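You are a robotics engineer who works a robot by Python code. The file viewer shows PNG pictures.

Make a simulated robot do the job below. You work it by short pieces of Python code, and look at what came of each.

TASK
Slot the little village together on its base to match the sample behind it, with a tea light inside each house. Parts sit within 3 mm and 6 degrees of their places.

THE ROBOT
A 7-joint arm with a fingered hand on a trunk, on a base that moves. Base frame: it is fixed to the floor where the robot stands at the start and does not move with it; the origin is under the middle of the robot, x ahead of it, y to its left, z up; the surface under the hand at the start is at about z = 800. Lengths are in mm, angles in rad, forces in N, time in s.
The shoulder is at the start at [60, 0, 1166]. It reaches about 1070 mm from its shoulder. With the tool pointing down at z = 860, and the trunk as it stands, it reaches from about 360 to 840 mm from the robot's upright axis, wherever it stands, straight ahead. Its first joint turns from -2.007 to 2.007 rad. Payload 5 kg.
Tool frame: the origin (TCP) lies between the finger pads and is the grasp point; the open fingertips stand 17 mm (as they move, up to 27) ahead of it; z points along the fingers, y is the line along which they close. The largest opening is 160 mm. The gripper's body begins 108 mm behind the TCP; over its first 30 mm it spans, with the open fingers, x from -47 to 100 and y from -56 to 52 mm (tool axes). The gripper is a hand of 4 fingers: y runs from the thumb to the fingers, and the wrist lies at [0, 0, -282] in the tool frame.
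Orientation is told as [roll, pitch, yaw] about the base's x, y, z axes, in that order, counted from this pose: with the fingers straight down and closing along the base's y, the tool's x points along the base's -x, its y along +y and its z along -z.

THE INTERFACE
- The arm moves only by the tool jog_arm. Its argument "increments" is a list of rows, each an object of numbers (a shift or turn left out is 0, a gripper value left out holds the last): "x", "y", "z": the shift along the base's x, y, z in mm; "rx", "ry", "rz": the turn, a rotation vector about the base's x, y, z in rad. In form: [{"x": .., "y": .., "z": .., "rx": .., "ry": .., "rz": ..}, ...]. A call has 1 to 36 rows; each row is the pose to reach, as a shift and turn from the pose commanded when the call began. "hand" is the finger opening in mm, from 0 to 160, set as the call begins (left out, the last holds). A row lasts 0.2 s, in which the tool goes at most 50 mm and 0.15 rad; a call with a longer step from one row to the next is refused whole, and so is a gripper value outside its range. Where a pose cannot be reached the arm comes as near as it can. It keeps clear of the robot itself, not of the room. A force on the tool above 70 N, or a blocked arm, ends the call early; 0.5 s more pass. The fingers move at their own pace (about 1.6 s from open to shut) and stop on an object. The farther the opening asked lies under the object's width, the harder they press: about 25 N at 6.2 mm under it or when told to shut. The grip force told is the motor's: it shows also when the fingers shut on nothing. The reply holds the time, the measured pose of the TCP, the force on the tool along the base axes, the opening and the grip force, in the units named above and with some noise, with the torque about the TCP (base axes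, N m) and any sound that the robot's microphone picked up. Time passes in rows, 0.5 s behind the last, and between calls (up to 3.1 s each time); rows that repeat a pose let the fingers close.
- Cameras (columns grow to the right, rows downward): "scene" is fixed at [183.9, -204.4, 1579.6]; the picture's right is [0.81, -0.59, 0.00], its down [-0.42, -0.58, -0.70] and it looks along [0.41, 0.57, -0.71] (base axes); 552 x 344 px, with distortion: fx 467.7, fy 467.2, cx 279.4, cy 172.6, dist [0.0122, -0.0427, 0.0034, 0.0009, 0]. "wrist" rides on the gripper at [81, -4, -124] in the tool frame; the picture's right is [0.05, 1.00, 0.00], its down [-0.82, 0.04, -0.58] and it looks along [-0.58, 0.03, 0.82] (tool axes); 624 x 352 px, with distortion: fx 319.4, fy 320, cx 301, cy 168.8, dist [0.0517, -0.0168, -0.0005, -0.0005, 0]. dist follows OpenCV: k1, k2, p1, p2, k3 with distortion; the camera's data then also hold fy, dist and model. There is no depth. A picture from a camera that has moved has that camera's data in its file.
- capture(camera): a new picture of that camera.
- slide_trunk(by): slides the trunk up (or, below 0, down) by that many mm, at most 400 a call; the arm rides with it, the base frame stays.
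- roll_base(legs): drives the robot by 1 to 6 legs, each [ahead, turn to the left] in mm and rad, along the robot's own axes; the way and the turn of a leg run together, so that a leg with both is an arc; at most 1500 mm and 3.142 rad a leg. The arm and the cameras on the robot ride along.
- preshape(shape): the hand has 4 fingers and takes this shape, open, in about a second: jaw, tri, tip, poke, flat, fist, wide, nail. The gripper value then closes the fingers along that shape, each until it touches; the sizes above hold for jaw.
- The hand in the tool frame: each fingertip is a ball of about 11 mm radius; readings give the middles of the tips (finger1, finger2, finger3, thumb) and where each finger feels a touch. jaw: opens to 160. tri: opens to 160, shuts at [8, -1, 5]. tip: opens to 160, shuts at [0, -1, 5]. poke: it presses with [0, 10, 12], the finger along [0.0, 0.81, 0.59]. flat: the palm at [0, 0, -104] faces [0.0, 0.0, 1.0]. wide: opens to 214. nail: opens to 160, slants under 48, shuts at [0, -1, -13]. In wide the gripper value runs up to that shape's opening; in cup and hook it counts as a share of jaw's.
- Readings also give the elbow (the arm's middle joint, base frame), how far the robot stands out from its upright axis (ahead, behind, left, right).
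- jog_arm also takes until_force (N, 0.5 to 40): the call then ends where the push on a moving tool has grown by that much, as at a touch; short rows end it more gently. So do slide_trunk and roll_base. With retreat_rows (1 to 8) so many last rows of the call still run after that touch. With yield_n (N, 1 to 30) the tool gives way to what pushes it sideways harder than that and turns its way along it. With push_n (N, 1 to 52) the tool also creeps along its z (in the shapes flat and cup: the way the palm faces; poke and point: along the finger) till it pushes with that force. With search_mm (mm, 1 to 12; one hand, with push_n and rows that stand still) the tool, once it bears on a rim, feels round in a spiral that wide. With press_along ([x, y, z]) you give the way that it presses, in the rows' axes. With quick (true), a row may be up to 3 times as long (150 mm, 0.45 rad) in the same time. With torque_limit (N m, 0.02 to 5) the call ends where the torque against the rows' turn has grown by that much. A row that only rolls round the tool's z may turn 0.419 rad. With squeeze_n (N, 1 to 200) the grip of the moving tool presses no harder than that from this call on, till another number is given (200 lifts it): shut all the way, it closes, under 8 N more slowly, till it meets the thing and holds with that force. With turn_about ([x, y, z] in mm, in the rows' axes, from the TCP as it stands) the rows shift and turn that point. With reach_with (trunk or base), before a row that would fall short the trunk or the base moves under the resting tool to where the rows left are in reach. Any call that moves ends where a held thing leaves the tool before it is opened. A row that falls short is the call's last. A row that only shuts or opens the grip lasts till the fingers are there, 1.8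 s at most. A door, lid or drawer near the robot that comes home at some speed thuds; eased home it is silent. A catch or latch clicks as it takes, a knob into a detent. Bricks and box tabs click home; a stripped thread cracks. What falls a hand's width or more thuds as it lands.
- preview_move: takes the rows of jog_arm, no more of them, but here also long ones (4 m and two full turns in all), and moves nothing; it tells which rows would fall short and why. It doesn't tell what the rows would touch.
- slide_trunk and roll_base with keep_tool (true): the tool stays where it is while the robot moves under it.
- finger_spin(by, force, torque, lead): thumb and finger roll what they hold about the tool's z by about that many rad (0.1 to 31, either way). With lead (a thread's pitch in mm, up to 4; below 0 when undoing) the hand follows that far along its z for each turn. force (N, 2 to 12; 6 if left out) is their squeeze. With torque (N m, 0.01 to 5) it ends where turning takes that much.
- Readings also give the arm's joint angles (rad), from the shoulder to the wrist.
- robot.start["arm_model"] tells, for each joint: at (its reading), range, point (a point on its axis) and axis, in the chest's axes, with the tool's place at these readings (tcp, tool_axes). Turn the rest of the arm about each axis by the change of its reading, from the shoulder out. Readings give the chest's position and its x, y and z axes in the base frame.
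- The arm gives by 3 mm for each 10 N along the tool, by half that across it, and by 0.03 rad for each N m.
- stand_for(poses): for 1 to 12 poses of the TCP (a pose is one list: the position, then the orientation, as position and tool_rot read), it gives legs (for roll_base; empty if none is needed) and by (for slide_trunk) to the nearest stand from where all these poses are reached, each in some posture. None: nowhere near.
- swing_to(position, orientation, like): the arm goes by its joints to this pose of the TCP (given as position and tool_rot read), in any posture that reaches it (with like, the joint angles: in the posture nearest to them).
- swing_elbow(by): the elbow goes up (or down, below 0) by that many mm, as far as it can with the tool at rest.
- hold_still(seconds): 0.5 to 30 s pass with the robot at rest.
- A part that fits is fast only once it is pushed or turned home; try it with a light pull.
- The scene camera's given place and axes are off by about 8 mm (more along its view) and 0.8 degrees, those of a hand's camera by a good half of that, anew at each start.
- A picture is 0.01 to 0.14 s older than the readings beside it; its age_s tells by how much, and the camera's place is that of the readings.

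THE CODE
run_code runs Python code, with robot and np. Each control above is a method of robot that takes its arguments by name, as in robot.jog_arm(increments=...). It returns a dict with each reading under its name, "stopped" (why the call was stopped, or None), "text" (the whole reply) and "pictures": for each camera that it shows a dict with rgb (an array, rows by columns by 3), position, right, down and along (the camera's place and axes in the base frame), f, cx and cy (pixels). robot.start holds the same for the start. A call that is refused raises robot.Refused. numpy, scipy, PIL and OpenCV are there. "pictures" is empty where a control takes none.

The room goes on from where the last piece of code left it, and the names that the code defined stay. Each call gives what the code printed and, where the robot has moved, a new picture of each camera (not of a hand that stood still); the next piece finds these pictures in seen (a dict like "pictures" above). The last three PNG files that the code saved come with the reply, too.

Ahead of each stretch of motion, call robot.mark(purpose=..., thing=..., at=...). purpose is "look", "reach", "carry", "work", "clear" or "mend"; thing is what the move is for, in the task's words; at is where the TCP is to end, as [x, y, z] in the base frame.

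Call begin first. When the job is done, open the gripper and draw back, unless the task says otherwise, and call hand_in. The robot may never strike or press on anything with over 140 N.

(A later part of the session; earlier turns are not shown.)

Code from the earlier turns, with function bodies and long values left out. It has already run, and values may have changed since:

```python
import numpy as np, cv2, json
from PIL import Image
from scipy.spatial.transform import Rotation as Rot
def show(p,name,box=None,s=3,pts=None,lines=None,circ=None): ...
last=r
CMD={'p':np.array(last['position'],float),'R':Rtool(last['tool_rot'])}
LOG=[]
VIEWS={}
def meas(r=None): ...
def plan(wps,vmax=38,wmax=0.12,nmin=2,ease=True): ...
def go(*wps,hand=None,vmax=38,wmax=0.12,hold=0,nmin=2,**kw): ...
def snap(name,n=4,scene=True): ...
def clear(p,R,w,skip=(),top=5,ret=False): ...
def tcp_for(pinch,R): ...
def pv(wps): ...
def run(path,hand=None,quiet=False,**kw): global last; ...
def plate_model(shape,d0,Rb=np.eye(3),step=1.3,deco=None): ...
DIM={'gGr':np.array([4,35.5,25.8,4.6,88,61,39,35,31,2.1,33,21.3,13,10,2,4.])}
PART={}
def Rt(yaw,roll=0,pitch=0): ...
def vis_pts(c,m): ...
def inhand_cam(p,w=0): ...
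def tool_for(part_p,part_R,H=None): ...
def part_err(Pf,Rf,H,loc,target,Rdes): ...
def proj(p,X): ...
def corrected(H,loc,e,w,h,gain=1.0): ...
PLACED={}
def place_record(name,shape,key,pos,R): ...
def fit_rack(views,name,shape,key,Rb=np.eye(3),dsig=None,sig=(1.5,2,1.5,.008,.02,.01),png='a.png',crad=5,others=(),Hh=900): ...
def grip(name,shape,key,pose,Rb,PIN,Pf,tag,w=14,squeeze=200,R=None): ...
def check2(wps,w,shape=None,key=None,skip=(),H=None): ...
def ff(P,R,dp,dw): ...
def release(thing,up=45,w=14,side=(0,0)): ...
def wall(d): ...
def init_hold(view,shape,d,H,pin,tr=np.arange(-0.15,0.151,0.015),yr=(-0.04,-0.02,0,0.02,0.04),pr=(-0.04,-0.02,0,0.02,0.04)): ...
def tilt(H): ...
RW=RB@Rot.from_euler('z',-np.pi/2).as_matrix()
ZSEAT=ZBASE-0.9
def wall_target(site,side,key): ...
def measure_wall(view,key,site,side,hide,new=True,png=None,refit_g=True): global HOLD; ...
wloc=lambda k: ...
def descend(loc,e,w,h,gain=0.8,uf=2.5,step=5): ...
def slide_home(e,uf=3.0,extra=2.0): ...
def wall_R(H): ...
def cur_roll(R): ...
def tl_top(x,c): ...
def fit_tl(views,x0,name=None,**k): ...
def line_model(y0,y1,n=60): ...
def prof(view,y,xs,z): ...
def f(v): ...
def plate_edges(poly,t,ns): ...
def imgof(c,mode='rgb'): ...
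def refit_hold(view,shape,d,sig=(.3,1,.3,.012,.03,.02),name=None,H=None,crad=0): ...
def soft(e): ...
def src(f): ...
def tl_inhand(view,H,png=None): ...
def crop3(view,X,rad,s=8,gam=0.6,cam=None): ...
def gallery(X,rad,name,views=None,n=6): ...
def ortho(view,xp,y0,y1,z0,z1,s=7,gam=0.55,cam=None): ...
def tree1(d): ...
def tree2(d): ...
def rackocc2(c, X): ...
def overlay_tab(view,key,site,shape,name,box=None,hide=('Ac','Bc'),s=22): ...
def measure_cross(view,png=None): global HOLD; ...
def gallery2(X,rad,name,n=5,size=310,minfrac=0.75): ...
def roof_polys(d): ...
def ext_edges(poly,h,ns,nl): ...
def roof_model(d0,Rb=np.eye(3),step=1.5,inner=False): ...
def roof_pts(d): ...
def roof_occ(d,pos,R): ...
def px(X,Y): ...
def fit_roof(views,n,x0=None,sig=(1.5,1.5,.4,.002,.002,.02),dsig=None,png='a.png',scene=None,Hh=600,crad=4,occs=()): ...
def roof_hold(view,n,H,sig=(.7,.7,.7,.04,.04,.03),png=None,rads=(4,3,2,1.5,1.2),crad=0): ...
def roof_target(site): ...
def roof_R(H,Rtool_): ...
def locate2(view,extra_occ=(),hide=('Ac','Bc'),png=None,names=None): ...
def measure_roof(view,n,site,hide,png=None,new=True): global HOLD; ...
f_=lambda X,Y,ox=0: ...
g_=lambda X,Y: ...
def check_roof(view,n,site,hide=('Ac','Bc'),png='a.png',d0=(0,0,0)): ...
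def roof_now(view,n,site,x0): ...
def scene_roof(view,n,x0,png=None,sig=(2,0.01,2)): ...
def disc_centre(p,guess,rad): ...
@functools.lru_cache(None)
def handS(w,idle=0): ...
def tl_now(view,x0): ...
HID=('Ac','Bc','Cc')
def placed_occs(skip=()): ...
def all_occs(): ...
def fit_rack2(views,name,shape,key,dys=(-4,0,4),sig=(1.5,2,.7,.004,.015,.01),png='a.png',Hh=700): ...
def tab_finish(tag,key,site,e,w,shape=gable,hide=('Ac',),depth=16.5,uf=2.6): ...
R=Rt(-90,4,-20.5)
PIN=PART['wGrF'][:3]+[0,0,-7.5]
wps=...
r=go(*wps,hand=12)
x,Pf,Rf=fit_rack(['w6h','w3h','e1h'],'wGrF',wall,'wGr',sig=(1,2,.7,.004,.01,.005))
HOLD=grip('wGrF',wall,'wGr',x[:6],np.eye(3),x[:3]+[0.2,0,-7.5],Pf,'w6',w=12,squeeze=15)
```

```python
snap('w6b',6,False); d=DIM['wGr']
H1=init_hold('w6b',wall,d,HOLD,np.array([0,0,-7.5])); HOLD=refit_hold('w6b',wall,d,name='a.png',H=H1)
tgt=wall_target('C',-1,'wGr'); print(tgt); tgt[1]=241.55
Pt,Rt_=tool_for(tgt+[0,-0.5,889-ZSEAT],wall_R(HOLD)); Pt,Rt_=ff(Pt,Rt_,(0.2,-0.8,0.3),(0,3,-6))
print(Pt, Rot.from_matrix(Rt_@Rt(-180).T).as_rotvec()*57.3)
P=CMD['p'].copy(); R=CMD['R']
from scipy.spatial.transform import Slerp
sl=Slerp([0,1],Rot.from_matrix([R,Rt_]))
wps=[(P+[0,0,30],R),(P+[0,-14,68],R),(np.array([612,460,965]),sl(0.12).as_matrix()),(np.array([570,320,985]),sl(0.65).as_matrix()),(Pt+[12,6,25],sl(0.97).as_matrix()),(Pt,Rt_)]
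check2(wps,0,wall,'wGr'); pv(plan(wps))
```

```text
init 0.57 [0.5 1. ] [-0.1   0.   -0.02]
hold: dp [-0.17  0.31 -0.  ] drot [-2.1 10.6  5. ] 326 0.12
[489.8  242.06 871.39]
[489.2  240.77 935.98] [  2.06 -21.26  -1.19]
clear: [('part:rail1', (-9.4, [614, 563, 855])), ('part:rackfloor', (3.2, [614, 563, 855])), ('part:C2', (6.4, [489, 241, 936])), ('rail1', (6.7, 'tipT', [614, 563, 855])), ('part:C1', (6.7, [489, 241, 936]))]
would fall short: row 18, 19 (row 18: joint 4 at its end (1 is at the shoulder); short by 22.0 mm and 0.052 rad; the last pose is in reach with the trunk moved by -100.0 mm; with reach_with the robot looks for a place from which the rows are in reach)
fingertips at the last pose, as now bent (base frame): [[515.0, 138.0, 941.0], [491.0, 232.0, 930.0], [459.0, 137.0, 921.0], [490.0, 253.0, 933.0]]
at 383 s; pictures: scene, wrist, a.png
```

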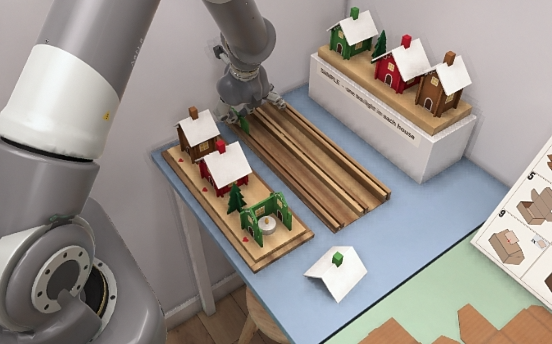

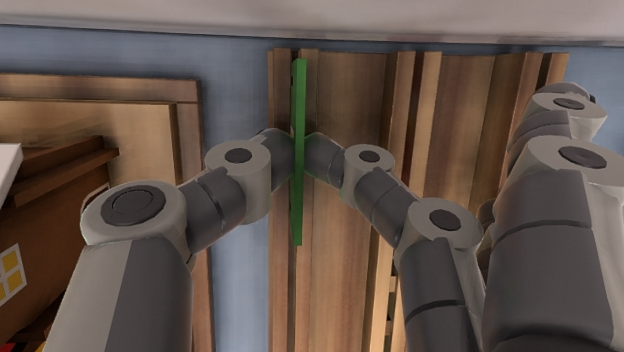

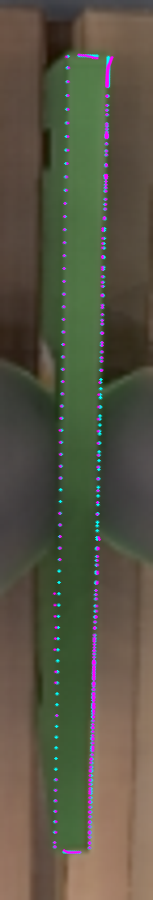

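```python
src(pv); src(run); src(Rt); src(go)
print({k:v for k,v in r.items() if k not in('pictures','text')})
def rpy(R):
    return Rot.from_matrix(R@Rt(0).T).as_euler('xyz').tolist()
print(rpy(CMD['R']))
poses=[list(Pt)+rpy(Rt_),list(Pt-[0,0,70])+rpy(Rt_),list(Pt+[12,6,25])+rpy(Rt_)]
print(robot.stand_for(poses=poses))
print(robot.start['arm_model'])
```

```text
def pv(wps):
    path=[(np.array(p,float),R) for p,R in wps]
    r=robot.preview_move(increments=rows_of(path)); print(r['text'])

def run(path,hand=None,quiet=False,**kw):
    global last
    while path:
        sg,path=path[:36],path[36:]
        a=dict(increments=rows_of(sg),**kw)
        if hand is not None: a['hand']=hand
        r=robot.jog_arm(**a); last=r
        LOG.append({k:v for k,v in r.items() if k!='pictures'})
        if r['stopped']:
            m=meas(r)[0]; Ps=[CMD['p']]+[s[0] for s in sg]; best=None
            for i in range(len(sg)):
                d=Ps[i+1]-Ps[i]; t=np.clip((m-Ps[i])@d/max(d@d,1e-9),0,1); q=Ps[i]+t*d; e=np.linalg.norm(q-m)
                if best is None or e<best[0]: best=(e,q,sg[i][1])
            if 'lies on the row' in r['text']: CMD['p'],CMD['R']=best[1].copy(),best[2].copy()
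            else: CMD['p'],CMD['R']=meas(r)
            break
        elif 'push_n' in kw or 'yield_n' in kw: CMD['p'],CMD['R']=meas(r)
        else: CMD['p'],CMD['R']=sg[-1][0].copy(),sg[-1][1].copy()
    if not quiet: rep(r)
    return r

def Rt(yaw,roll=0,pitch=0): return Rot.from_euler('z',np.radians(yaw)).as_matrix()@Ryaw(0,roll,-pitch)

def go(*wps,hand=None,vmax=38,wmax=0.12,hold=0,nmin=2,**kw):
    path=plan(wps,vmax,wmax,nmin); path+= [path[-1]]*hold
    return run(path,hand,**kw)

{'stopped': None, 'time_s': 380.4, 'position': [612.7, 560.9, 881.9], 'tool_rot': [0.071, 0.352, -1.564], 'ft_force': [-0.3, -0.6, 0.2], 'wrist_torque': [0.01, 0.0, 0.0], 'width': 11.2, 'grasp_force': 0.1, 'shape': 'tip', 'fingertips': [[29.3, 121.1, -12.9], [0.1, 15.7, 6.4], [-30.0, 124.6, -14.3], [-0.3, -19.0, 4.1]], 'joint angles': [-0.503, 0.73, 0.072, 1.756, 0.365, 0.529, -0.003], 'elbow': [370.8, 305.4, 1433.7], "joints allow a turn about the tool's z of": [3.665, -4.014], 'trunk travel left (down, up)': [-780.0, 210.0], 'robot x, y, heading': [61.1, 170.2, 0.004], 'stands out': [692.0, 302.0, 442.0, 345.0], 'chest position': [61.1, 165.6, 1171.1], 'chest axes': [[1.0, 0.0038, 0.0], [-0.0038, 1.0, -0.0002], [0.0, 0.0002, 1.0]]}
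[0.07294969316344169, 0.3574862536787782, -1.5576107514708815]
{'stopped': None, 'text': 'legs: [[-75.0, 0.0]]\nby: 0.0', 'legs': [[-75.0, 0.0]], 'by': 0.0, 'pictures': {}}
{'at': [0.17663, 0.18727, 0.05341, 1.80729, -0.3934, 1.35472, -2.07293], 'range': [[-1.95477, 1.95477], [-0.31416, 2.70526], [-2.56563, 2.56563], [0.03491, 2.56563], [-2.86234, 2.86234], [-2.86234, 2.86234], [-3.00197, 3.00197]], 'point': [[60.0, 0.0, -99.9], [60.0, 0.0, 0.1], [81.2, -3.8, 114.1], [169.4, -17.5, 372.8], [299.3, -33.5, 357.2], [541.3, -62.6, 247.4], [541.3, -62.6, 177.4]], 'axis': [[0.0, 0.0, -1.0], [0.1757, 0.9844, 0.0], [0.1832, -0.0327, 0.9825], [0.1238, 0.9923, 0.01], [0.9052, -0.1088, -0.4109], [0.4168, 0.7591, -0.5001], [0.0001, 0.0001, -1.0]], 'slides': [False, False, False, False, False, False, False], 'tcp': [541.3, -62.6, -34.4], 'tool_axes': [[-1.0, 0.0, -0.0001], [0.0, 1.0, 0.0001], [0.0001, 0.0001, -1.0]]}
at 383 s; pictures: scene, wrist
```

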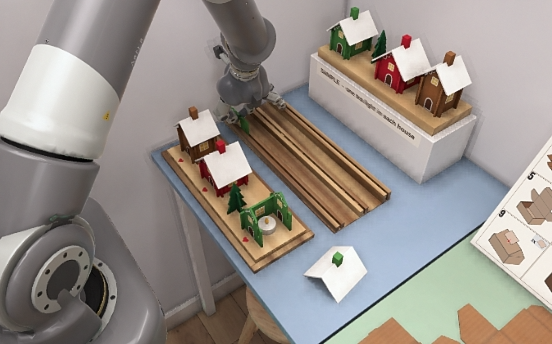

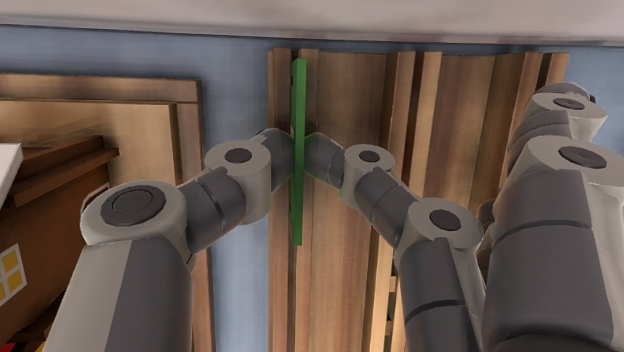

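```python
Q=np.array([l['joint angles'] for l in LOG if 'joint angles' in l]); print(Q.min(0),Q.max(0))
for l in LOG:
    if 'joint angles' in l and (abs(l['joint angles'][5])<0.35 or l['joint angles'][3]>2.35): print(l['time_s'],l['position'],l['tool_rot'],l['joint angles'],l.get('chest position'))
for nm,sh in (('up200',[0,0,-200]),('up180',[0,0,-180]),('down170',[0,0,170]),('back60',[60,0,0]),('back75',[75,0,0])):
    sh=np.array(sh,float)
    w2=[(P+[0,0,30],R),(P+[0,-14,68],R)]+[(p+sh*f,R_) for (p,R_),f in zip(wps[2:],(0.6,1,1,1))]+[(Pt+sh-[0,0,70],Rt_)]
    print(nm); pv(plan(w2))
```

```text
[-1.58  0.3  -1.24  0.47 -1.11 -0.1  -3.02] [0.5  1.5  0.88 2.4  1.06 1.84 2.91]
163.8 [487.3, 426.8, 858.2] [0.052, 0.362, -2.797] [-1.091, 0.531, -0.384, 2.384, 0.216, -0.056, 1.838] [61.6, 166.5, 1168.7]
164.8 [484.8, 424.5, 846.2] [0.054, 0.361, -2.796] [-1.059, 0.557, -0.353, 2.384, 0.222, -0.093, 1.845] [61.6, 166.5, 1168.7]
166.4 [486.0, 424.6, 843.7] [0.049, 0.362, -2.798] [-1.052, 0.565, -0.346, 2.381, 0.225, -0.099, 1.848] [61.5, 166.5, 1168.7]
169.3 [485.8, 424.4, 931.9] [0.05, 0.361, -2.796] [-1.342, 0.349, -0.663, 2.395, 0.131, 0.176, 1.768] [61.2, 166.5, 1168.7]
326.2 [489.0, 267.8, 899.2] [-0.02, -0.057, 1.569] [-1.155, 0.614, -1.04, 2.354, 0.812, 0.799, 2.269] [61.2, 165.4, 1171.1]
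up200
every row is in reach
fingertips at the last pose, as now bent (base frame): [[515.0, 138.0, 671.0], [491.0, 232.0, 660.0], [459.0, 137.0, 651.0], [490.0, 253.0, 663.0]]
up180
every row is in reach
fingertips at the last pose, as now bent (base frame): [[515.0, 138.0, 691.0], [491.0, 232.0, 680.0], [459.0, 137.0, 671.0], [490.0, 253.0, 683.0]]
down170
every row is in reach
fingertips at the last pose, as now bent (base frame): [[515.0, 138.0, 1041.0], [491.0, 232.0, 1030.0], [459.0, 137.0, 1021.0], [490.0, 253.0, 1033.0]]
back60
every row is in reach
fingertips at the last pose, as now bent (base frame): [[575.0, 138.0, 871.0], [551.0, 232.0, 860.0], [519.0, 137.0, 851.0], [550.0, 253.0, 863.0]]
back75
every row is in reach
fingertips at the last pose, as now bent (base frame): [[590.0, 138.0, 871.0], [566.0, 232.0, 860.0], [534.0, 137.0, 851.0], [565.0, 253.0, 863.0]]
at 383 s; pictures: scene, wrist
```

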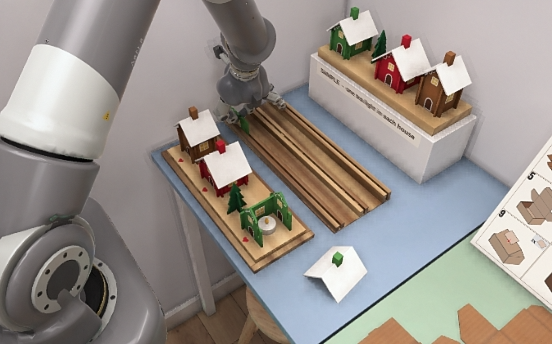

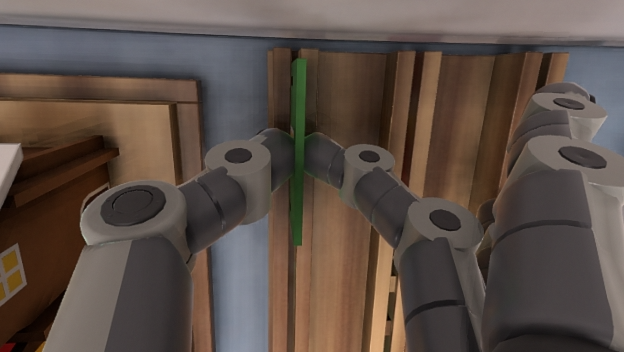

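```python
robot.mark(purpose='carry',thing='green side wall',at=(Pt-[0,0,68]).tolist())
r=go((P+[0,0,22],R),(P+[0,-3,34],R),vmax=20)
r=robot.slide_trunk(by=190); print(r['text'])
LOG.append({k:v for k,v in r.items() if k!='pictures'})
print(CMD['p'], meas(r)[0], Rot.from_matrix(meas(r)[1]@CMD['R'].T).as_rotvec())
```

```text
t 384.7 pos [613.1, 560.0, 885.3] F [0.0, -0.1, 0.6] T [-0.04, 0.02, 0.01] w 0.1 g 14.8 | err [-0.9 -0.2  0.2] [-5.  2. -6.] q [-0.5   0.72  0.07  1.76  0.36  0.53  0.  ]
   > touch: [-, [0.3, 2.3, 5.8], -, [-0.6, -1.8, 3.7]]
time_s: 387.6
position: [613.5, 561.1, 1074.5]
tool_rot: [0.071, 0.353, -1.564]
ft_force: [-0.8, 0.0, -0.7]
wrist_torque: [0.0, 0.02, -0.06]
width: 0.1
grasp_force: 15.2
shape: tip
fingertips: [[30.4, 106.3, -0.7], [-0.4, 9.6, 5.5], [-29.7, 95.0, 3.6], [0.0, -12.1, 2.8]]
touch: [-, [0.2, 1.8, 4.9], -, [-0.3, -2.4, 4.0]]
joint angles: [-0.513, 0.723, 0.058, 1.756, 0.375, 0.538, -0.014]
elbow: [364.0, 309.5, 1619.0]
trunk travel left (down, up): [-970.0, 20.0]
robot x, y, heading: [61.1, 170.2, 0.004]
stands out: [675.0, 302.0, 442.0, 345.0]
chest position: [60.4, 166.5, 1358.8]
chest axes: [[1.0, 0.0039, 0.0], [-0.0039, 1.0, -0.0003], [0.0, 0.0003, 1.0]]
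[614.03 560.24 885.13] [ 613.5  561.1 1074.5] [-0.    0.   -0.01]
at 388 s; pictures: scene, wrist
```

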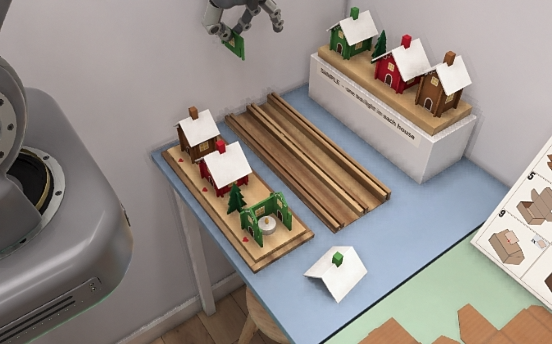

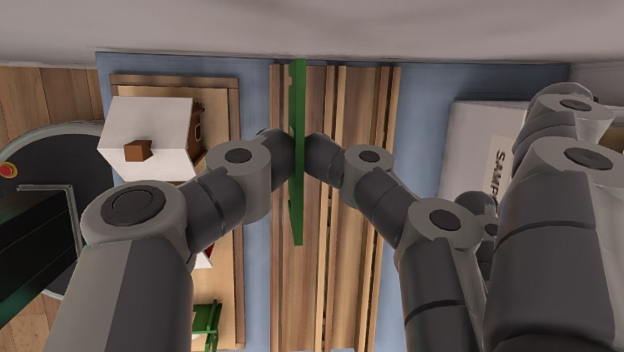

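```python
CMD['p']=CMD['p']+[0,0,190]
snap('w6c',6,False); HOLD=refit_hold('w6c',wall,d)
Pt,Rt_=tool_for(tgt+[0,-0.5,889-ZSEAT],wall_R(HOLD)); Pt,Rt_=ff(Pt,Rt_,(0.2,-0.8,0.3),(0,3,-6))
P=CMD['p'].copy(); R=CMD['R']; sl=Slerp([0,1],Rot.from_matrix([R,Rt_]))
wps=[(np.array([600,480,1052]),sl(0.12).as_matrix()),(np.array([545,330,1000]),sl(0.7).as_matrix()),(Pt+[8,8,24],sl(0.98).as_matrix()),(Pt,Rt_)]
print(Pt); check2(wps,0,wall,'wGr'); pv(plan(wps)); pv(plan(wps+[(Pt-[0,0,70],Rt_)]))
for dz in (0,30,50,60,64,68): print(dz,clear(Pt-[0,0,dz],Rt_,0,top=3),clear(Pt-[0,0,dz],Rt_,8,top=3))
```

```text
hold: dp [ 0.41  0.09 -0.09] drot [-8.1  0.4  6.5] 316 0.13
[488.88 240.89 935.74]
clear: [('part:C2', (6.4, [489, 241, 936])), ('part:C1', (6.7, [489, 241, 936])), ('wallL', (16.8, 'cam', [614, 557, 1074])), ('part:wallL', (26.5, [614, 557, 1074])), ('C2', (27.5, 'tipT', [489, 241, 936]))]
every row is in reach
fingertips at the last pose, as now bent (base frame): [[513.0, 134.0, 942.0], [490.0, 232.0, 930.0], [459.0, 148.0, 917.0], [490.0, 253.0, 934.0]]
every row is in reach
fingertips at the last pose, as now bent (base frame): [[513.0, 134.0, 872.0], [490.0, 232.0, 860.0], [459.0, 148.0, 847.0], [490.0, 253.0, 864.0]]
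0 [(27.5, 'C2', 'tipT'), (32.8, 'C1', 'tipT'), (55.6, 'Cw+', 'tipT')] [(26.1, 'C2', 'tipT'), (31.9, 'C1', 'tipT'), (53.3, 'Cw+', 'tipT')]
30 [(17.2, 'C1', 'thumb'), (18.5, 'C2', 'tipT'), (35.7, 'Cw+', 'tipT')] [(17.2, 'C1', 'tipT'), (18.4, 'C2', 'tipT'), (32.0, 'Cw+', 'tipT')]
50 [(8.6, 'C1', 'thumb'), (17.9, 'tlC', 'tipT'), (18.5, 'C2', 'tipT')] [(9.3, 'C1', 'thumb'), (15.9, 'tlC', 'tipT'), (18.4, 'C2', 'tipT')]
60 [(6.3, 'C1', 'thumb'), (10.9, 'tlC', 'tipT'), (18.5, 'C2', 'tipT')] [(7.0, 'C1', 'thumb'), (7.5, 'tlC', 'tipT'), (17.0, 'Cw+', 'tipT')]
64 [(5.4, 'C1', 'thumb'), (9.3, 'tlC', 'tipT'), (17.0, 'Cw+', 'thumb')] [(5.2, 'tlC', 'tipT'), (6.1, 'C1', 'thumb'), (14.9, 'Cw+', 'thumb')]
68 [(4.4, 'C1', 'thumb'), (6.8, 'tlC', 'tipT'), (14.4, 'Cw+', 'thumb')] [(4.3, 'tlC', 'tipT'), (5.2, 'C1', 'thumb'), (12.3, 'Cw+', 'thumb')]
at 388 s; pictures: scene, wrist
```

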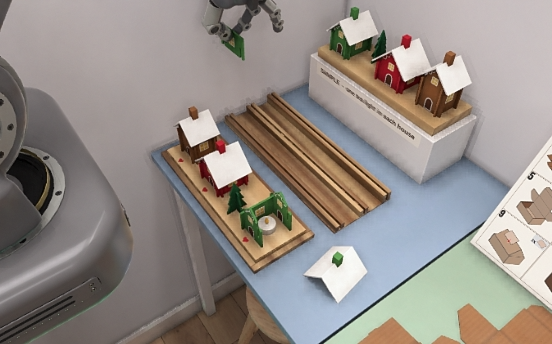

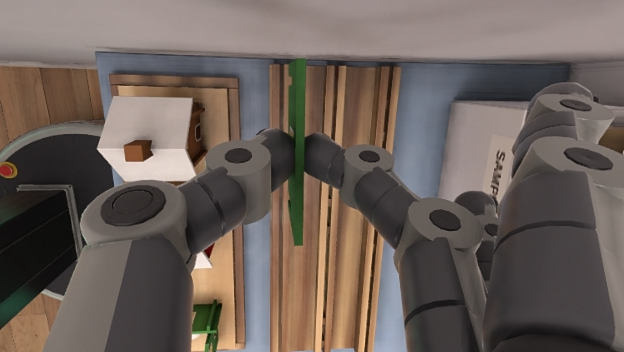

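```python
wps[-1]=(Pt+[0,0,2],Rt_)
r=go(*wps)
e,w=measure_wall('w6d','wGr','C',-1,HID,png='a.png')
```

```text
t 391.3 pos [487.8, 240.9, 936.6] F [0.1, -0.2, 0.7] T [0.0, 0.03, -0.01] w 0.1 g 15.3 | err [-1.1  0.  -1.1] [ 6.  3. -4.] q [ 0.47  1.03  0.63  2.51  0.85 -0.94  1.12]
   > touch: [-, [0.1, 2.2, 4.1], -, [-0.7, -2.5, 4.0]]
hold: dp [0.01 0.18 0.03] drot [-1.5  0.9  3.3] 325 0.09
base fit 71 0.17 [-1.31 -0.27 -0.15]
C1 mouth [455.9  241.17 867.55] bottom [455.82 241.37 845.88] lean 3 70 0.2
C2 mouth [523.67 241.11 867.08] bottom [523.7  241.28 845.41] lean -1 244 0.26
error of the mating point [ 0.38 -0.2  68.41] rot mrad [ 5.5 -0.9  7.3] | cmd-tool [-0.11 -0.7   1.56]
at 391 s; pictures: scene, wrist, a.png
```

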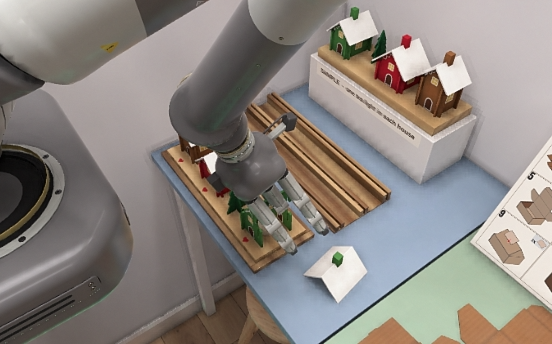

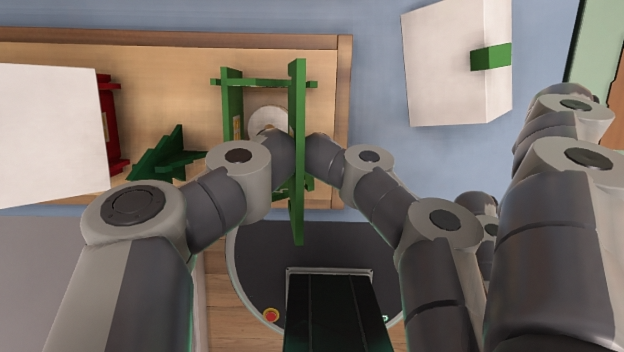

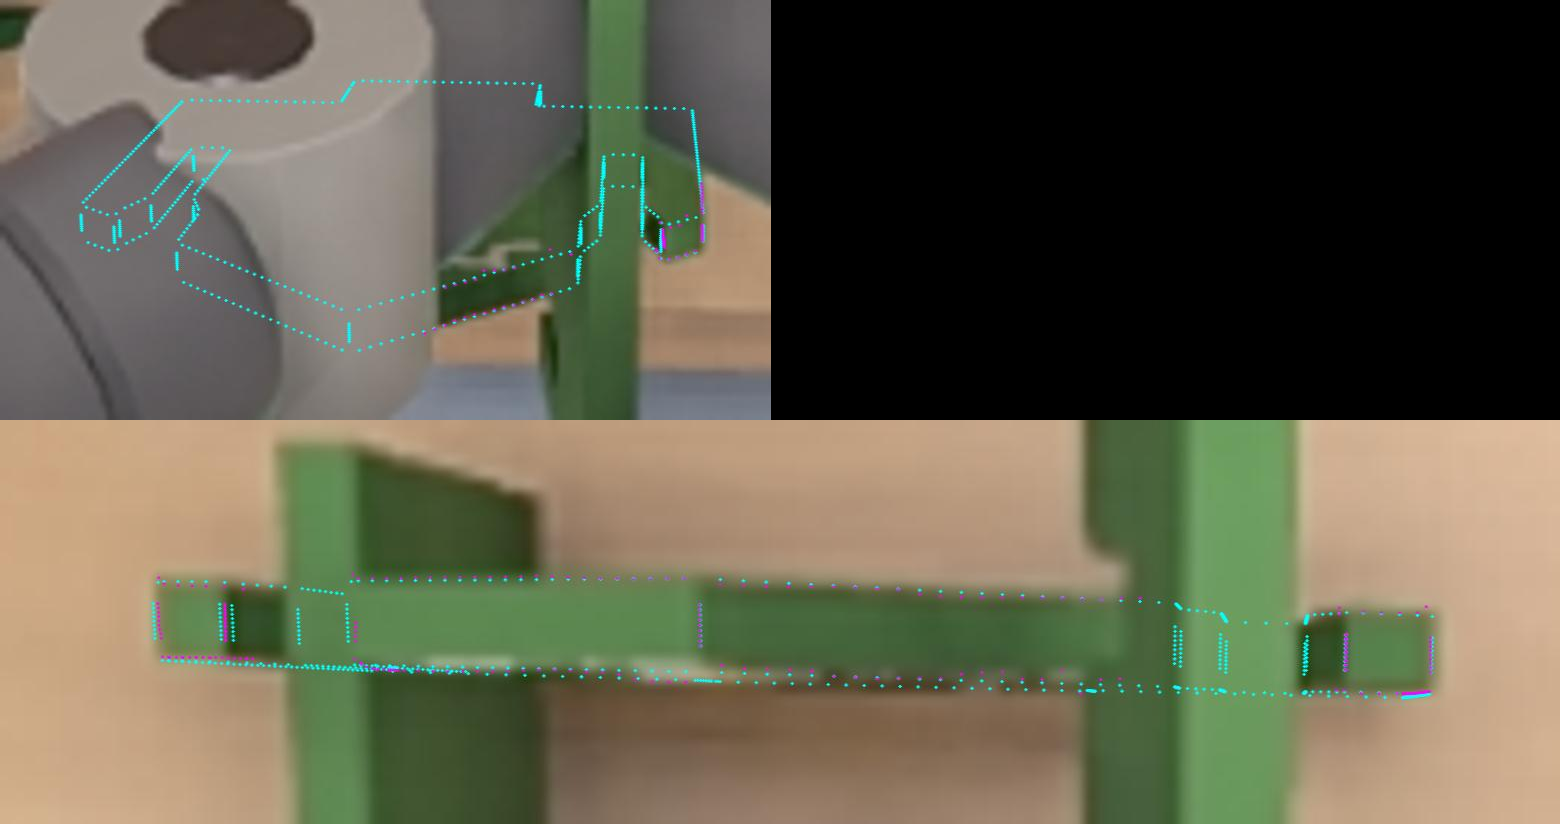

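```python
r=descend(wloc('wGr'),e,w*[0,0,.4],30,gain=.75)
e,w=measure_wall('w6e','wGr','C',-1,HID,png='a.png')
```

```text
t 393.5 pos [489.3, 242.1, 905.1] F [0.0, 0.5, -0.1] T [-0.01, -0.02, -0.01] w 0.3 g 14.9 | err [0.7 1.1 0. ] [ 4.  3. -1.] q [ 0.46  1.13  0.59  2.46  0.81 -1.    1.13]
   > touch: [-, [-0.2, 1.8, 5.0], -, [-0.1, -2.0, 4.3]]
   > stopped in row 8: the force on the tool changed by as much as was asked; the commanded pose now lies on the row's line, as far along as the tool got
hold: dp [ 0.04  0.11 -0.1 ] drot [-2.1  0.5  4.9] 330 0.12
base fit 68 0.14 [-0.79  0.27 -0.61]
C1 mouth [456.29 241.86 867.79] bottom [456.06 241.92 846.13] lean 10 137 0.18
C2 mouth [524.31 241.71 866.91] bottom [524.09 241.84 845.25] lean 10 256 0.21
error of the mating point [-0.25 -0.51 37.96] rot mrad [ 4.6  3.4 12.9] | cmd-tool [-0.39 -0.99 -0.51]
at 394 s; pictures: scene, wrist, a.png
```

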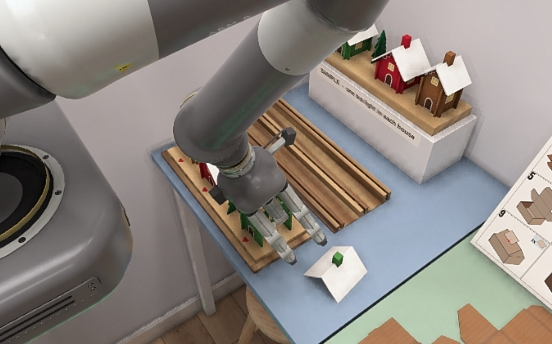

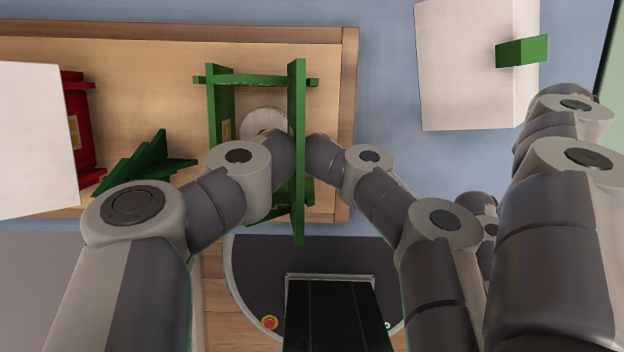

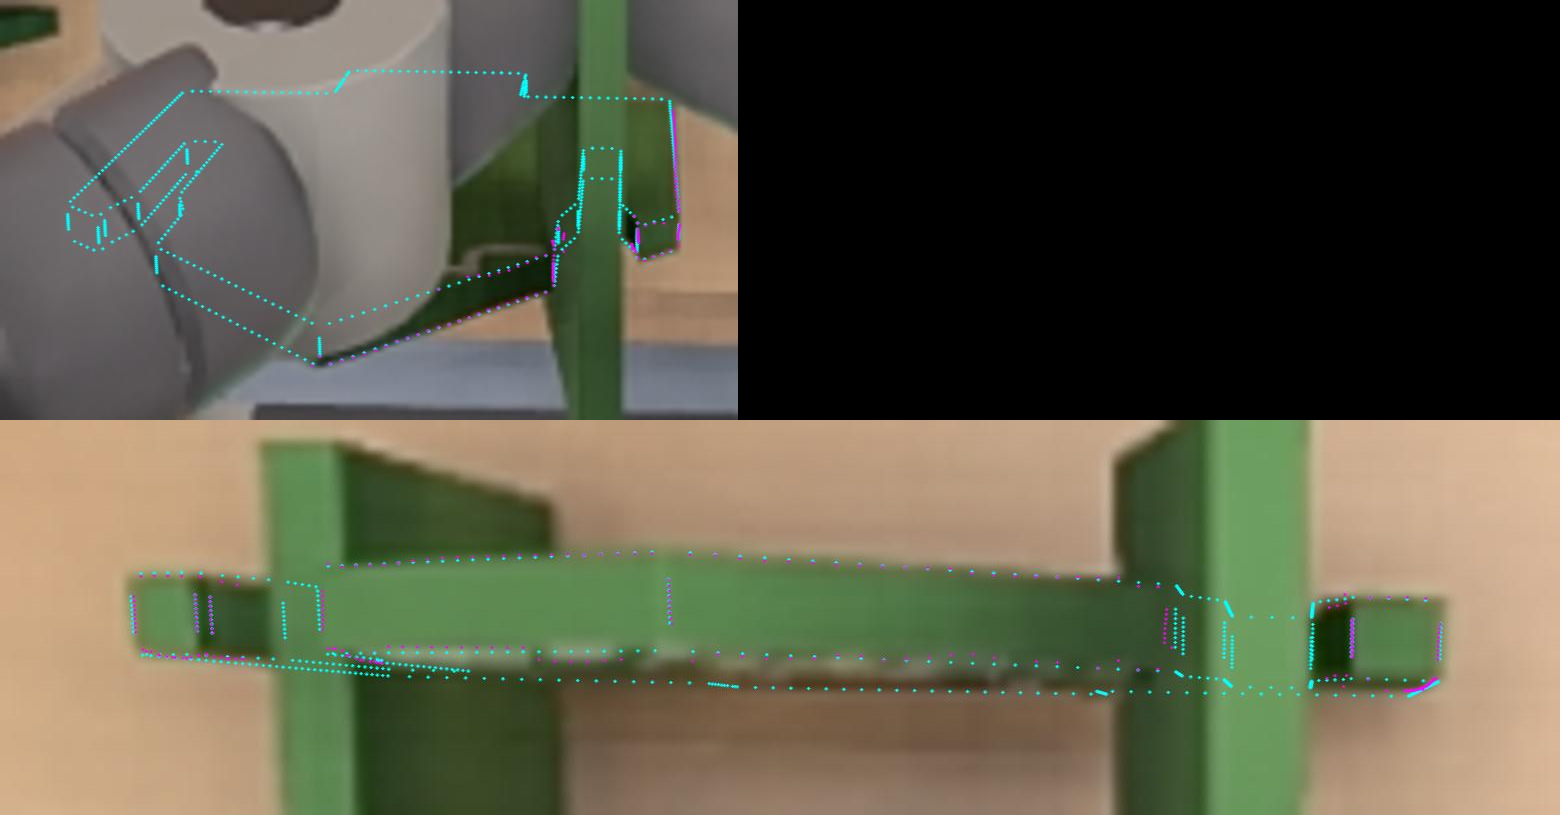

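```python
print(last['text'][:900])
robot.mark(purpose='carry',thing='green side wall',at=(CMD['p']-[0,0,e[2]]).tolist())
P=CMD['p'].copy(); Rn=Rot.from_euler('z',-0.007).as_matrix()@CMD['R']; z0=e[2]; zs=[]; z=0
while z<z0+2-1e-6:
    z=min(z+(3.5 if z<10 else 2.5 if z<20 else 4 if z<z0-7 else 1.5),z0+2); zs.append(z)
r=run([(P+[0.1,0.1,-z],Rn) for z in zs],until_force=3.5); left=z0-(P[2]-CMD['p'][2]); print('left',left)
e,w=measure_wall('w6f','wGr','C',-1,HID,png='a.png')
```

```text
time_s: 393.5
position: [489.3, 242.1, 905.1]
tool_rot: [-0.046, 0.376, 3.101]
ft_force: [0.0, 0.5, -0.1]
wrist_torque: [-0.01, -0.02, -0.01]
width: 0.3
grasp_force: 14.9
shape: tip
fingertips: [[30.4, 106.3, -0.7], [-0.4, 9.6, 5.5], [-29.7, 95.0, 3.6], [0.0, -12.1, 2.8]]
touch: [-, [-0.2, 1.8, 5.0], -, [-0.1, -2.0, 4.3]]
joint angles: [0.463, 1.131, 0.592, 2.464, 0.806, -0.995, 1.134]
elbow: [454.3, 26.1, 1495.1]
joints allow a turn about the tool's z of: [2.443, -6.283]
trunk travel left (down, up): [-970.0, 20.0]
robot x, y, heading: [61.1, 170.2, 0.004]
stands out: [473.0, 302.0, 345.0, 345.0]
chest position: [61.2, 166.2, 1360.4]
chest axes: [[1.0, 0.0039, 0.0], [-0.0039, 1.0, 0.0001], [0.0, -0.0001, 1.0]]
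stopped in row 8: the force on the tool changed by as much as was asked; the commanded pose now lies on the row's line, as far along as the tool got
t 394.5 pos [487.2, 241.7, 905.1] F [0.1, -0.5, 1.3] T [-0.02, 0.0, -0.02] w 0.6 g 14.9 | err [-1.4  0.7  0. ] [ 4.  3. -3.] q [ 0.46  1.13  0.59  2.46  0.81 -1.    1.14]
   > touch: [-, [0.1, 2.0, 5.6], -, [-0.3, -1.8, 4.1]]
   > stopped in row 3: the force on the tool changed by as much as was asked; the commanded pose now lies on the row's line, as far along as the tool got
left 37.95608016251026
hold: dp [-0.13  0.31  0.11] drot [-1.1  4.9  2.4] 159 0.16
base fit 69 0.15 [-1.18 -0.07 -0.04]
C1 mouth [455.84 241.97 867.81] bottom [455.78 242.02 846.15] lean 3 113 0.19
C2 mouth [524.07 241.72 867.27] bottom [523.95 241.89 845.6 ] lean 5 252 0.22
error of the mating point [-0.52 -0.89 37.52] rot mrad [10.   2.8  7.4] | cmd-tool [ 0.08 -0.72 -0.23]
at 395 s; pictures: scene, wrist, a.png
```

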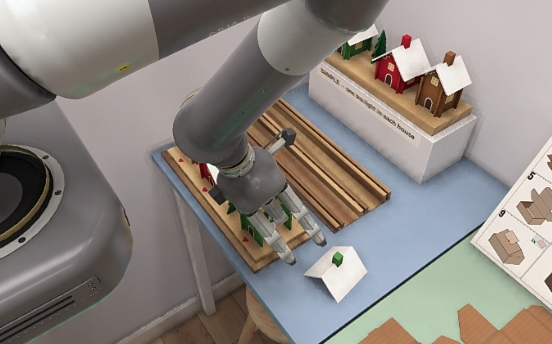

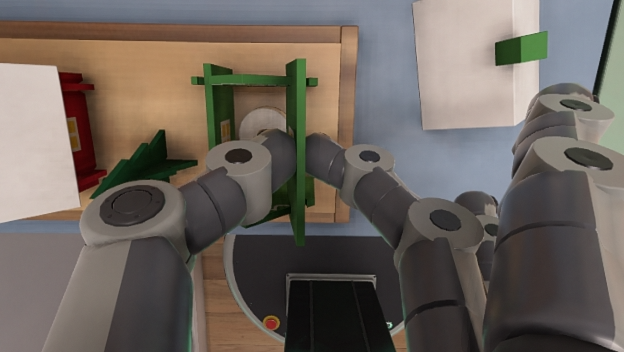

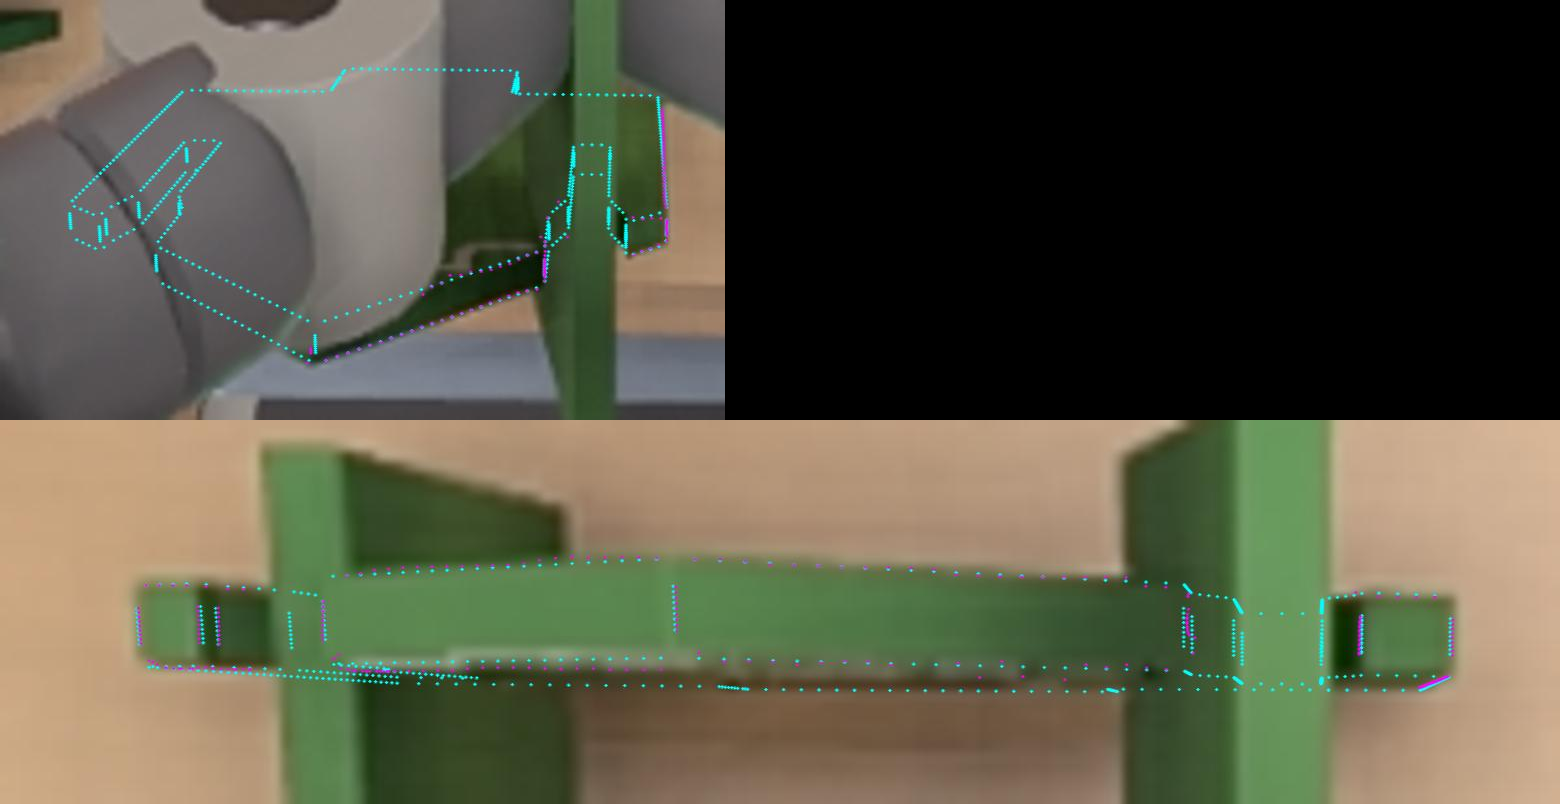

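```python
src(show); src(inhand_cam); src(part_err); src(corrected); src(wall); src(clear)
print(DIM['gGr'], PLACED['C1'][0].__name__); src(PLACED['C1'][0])
ims=[]
for v in ('w6d','w6e','w6f'):
    im=VIEWS[v]['rgb']; a=np.clip(im[50:250,255:335].astype(float),0,255); a=(255*(a/255)**0.7).astype(np.uint8)
    ims.append(cv2.resize(a,None,fx=6,fy=6,interpolation=cv2.INTER_CUBIC))
Image.fromarray(np.hstack(ims)).save('a.png')
```

```text
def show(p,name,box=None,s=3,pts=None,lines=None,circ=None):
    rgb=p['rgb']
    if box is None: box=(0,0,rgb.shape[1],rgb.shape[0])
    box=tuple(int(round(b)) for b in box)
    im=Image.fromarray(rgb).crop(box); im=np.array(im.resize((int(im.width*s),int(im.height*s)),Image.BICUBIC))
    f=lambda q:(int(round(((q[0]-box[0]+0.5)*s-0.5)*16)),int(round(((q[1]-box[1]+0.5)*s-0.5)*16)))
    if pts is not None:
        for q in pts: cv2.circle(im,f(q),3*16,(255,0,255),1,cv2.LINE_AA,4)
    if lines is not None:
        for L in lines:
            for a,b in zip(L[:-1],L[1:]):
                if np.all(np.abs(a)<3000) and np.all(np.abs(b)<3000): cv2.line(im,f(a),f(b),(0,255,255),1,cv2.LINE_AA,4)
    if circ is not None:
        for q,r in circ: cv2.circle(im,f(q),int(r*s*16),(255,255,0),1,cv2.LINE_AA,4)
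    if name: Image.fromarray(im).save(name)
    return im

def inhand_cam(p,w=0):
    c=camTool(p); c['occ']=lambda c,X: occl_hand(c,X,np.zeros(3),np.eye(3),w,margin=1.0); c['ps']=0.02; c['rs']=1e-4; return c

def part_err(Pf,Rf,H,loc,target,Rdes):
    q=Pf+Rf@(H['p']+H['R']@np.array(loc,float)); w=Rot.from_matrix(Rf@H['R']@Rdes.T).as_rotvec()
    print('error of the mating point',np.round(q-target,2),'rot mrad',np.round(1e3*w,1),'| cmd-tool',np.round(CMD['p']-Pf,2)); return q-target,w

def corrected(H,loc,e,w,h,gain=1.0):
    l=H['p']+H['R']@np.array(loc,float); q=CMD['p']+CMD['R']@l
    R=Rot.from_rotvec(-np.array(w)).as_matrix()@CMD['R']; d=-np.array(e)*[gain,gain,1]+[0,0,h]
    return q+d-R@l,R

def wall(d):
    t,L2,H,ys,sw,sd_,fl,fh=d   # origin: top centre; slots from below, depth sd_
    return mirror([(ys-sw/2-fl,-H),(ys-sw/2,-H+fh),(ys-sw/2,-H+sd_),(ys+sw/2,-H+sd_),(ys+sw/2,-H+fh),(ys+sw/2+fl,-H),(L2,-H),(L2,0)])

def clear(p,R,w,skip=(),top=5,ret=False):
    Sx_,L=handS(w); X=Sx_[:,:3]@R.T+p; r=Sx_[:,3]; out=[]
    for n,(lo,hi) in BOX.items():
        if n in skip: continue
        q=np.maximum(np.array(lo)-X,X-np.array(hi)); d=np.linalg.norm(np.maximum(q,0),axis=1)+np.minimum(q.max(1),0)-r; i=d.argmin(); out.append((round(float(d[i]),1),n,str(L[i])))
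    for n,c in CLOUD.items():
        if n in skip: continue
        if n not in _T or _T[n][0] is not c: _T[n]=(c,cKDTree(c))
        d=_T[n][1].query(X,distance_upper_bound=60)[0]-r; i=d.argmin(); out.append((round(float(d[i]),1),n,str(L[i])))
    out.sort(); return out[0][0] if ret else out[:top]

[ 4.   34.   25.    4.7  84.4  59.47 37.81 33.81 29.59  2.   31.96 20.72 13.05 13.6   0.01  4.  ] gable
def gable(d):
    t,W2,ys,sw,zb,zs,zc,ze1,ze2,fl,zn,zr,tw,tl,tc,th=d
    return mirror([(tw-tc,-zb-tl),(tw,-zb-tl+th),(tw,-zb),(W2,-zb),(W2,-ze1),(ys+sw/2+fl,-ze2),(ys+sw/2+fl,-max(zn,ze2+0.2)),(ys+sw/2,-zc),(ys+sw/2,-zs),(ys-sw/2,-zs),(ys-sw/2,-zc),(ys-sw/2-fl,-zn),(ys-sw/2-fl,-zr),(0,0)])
at 395 s; pictures: a.png
```

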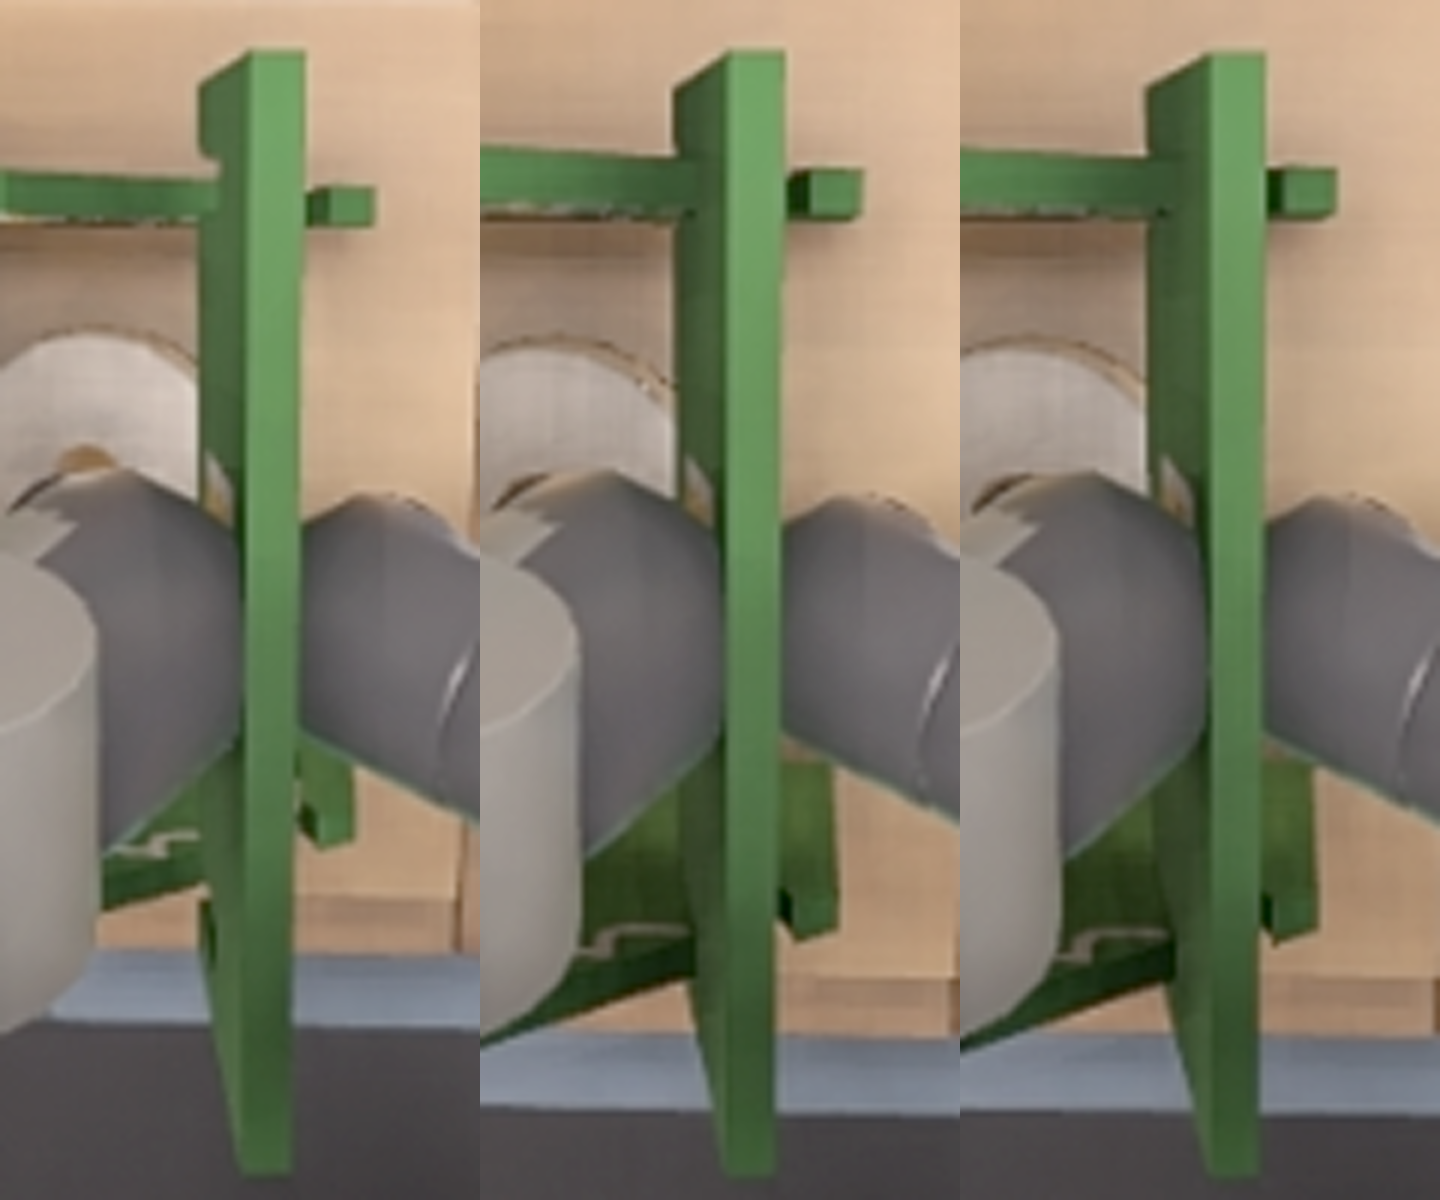

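```python
print(HOLD['p'], HOLD['R'].round(3))
def wire(c,shape,d,p,R):
    o=np.array(shape(d)); t=d[0]/2; Ls=[]
    for s in (-t,t):
        X=np.c_[np.full(len(o),s),o]; X=np.r_[X,X[:1]]; Ls.append(proj(c,X@R.T+p))
    return Ls
ims=[]
for v in ('w6c','w6d','w6e','w6f'):
    c=inhand_cam(VIEWS[v]); pp=dict(VIEWS[v]); pp['rgb']=(255*(VIEWS[v]['rgb']/255.)**0.7).astype(np.uint8)
    ims.append(show(pp,None,(270,50,330,250),6,lines=wire(c,wall,d,HOLD['p'],HOLD['R'])))
Image.fromarray(np.hstack(ims)).save('a.png')
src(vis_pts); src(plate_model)
```

```text
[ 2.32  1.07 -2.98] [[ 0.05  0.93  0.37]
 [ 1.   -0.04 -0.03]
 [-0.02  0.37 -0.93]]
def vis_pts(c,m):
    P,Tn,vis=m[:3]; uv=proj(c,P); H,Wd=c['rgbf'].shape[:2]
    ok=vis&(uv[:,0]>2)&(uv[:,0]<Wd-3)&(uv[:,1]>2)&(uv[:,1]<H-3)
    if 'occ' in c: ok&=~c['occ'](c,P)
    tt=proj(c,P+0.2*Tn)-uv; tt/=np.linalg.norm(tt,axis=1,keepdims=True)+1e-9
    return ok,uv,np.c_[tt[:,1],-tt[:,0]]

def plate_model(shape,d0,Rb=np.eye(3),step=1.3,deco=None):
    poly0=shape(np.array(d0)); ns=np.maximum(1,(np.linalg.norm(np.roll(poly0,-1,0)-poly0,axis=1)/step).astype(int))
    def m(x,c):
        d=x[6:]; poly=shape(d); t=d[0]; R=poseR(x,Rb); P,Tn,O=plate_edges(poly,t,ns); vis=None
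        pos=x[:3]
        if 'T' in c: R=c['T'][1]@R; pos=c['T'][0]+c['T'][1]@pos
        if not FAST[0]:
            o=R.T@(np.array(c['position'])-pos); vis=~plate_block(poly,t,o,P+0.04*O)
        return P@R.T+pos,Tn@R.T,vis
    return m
at 395 s; pictures: a.png
```

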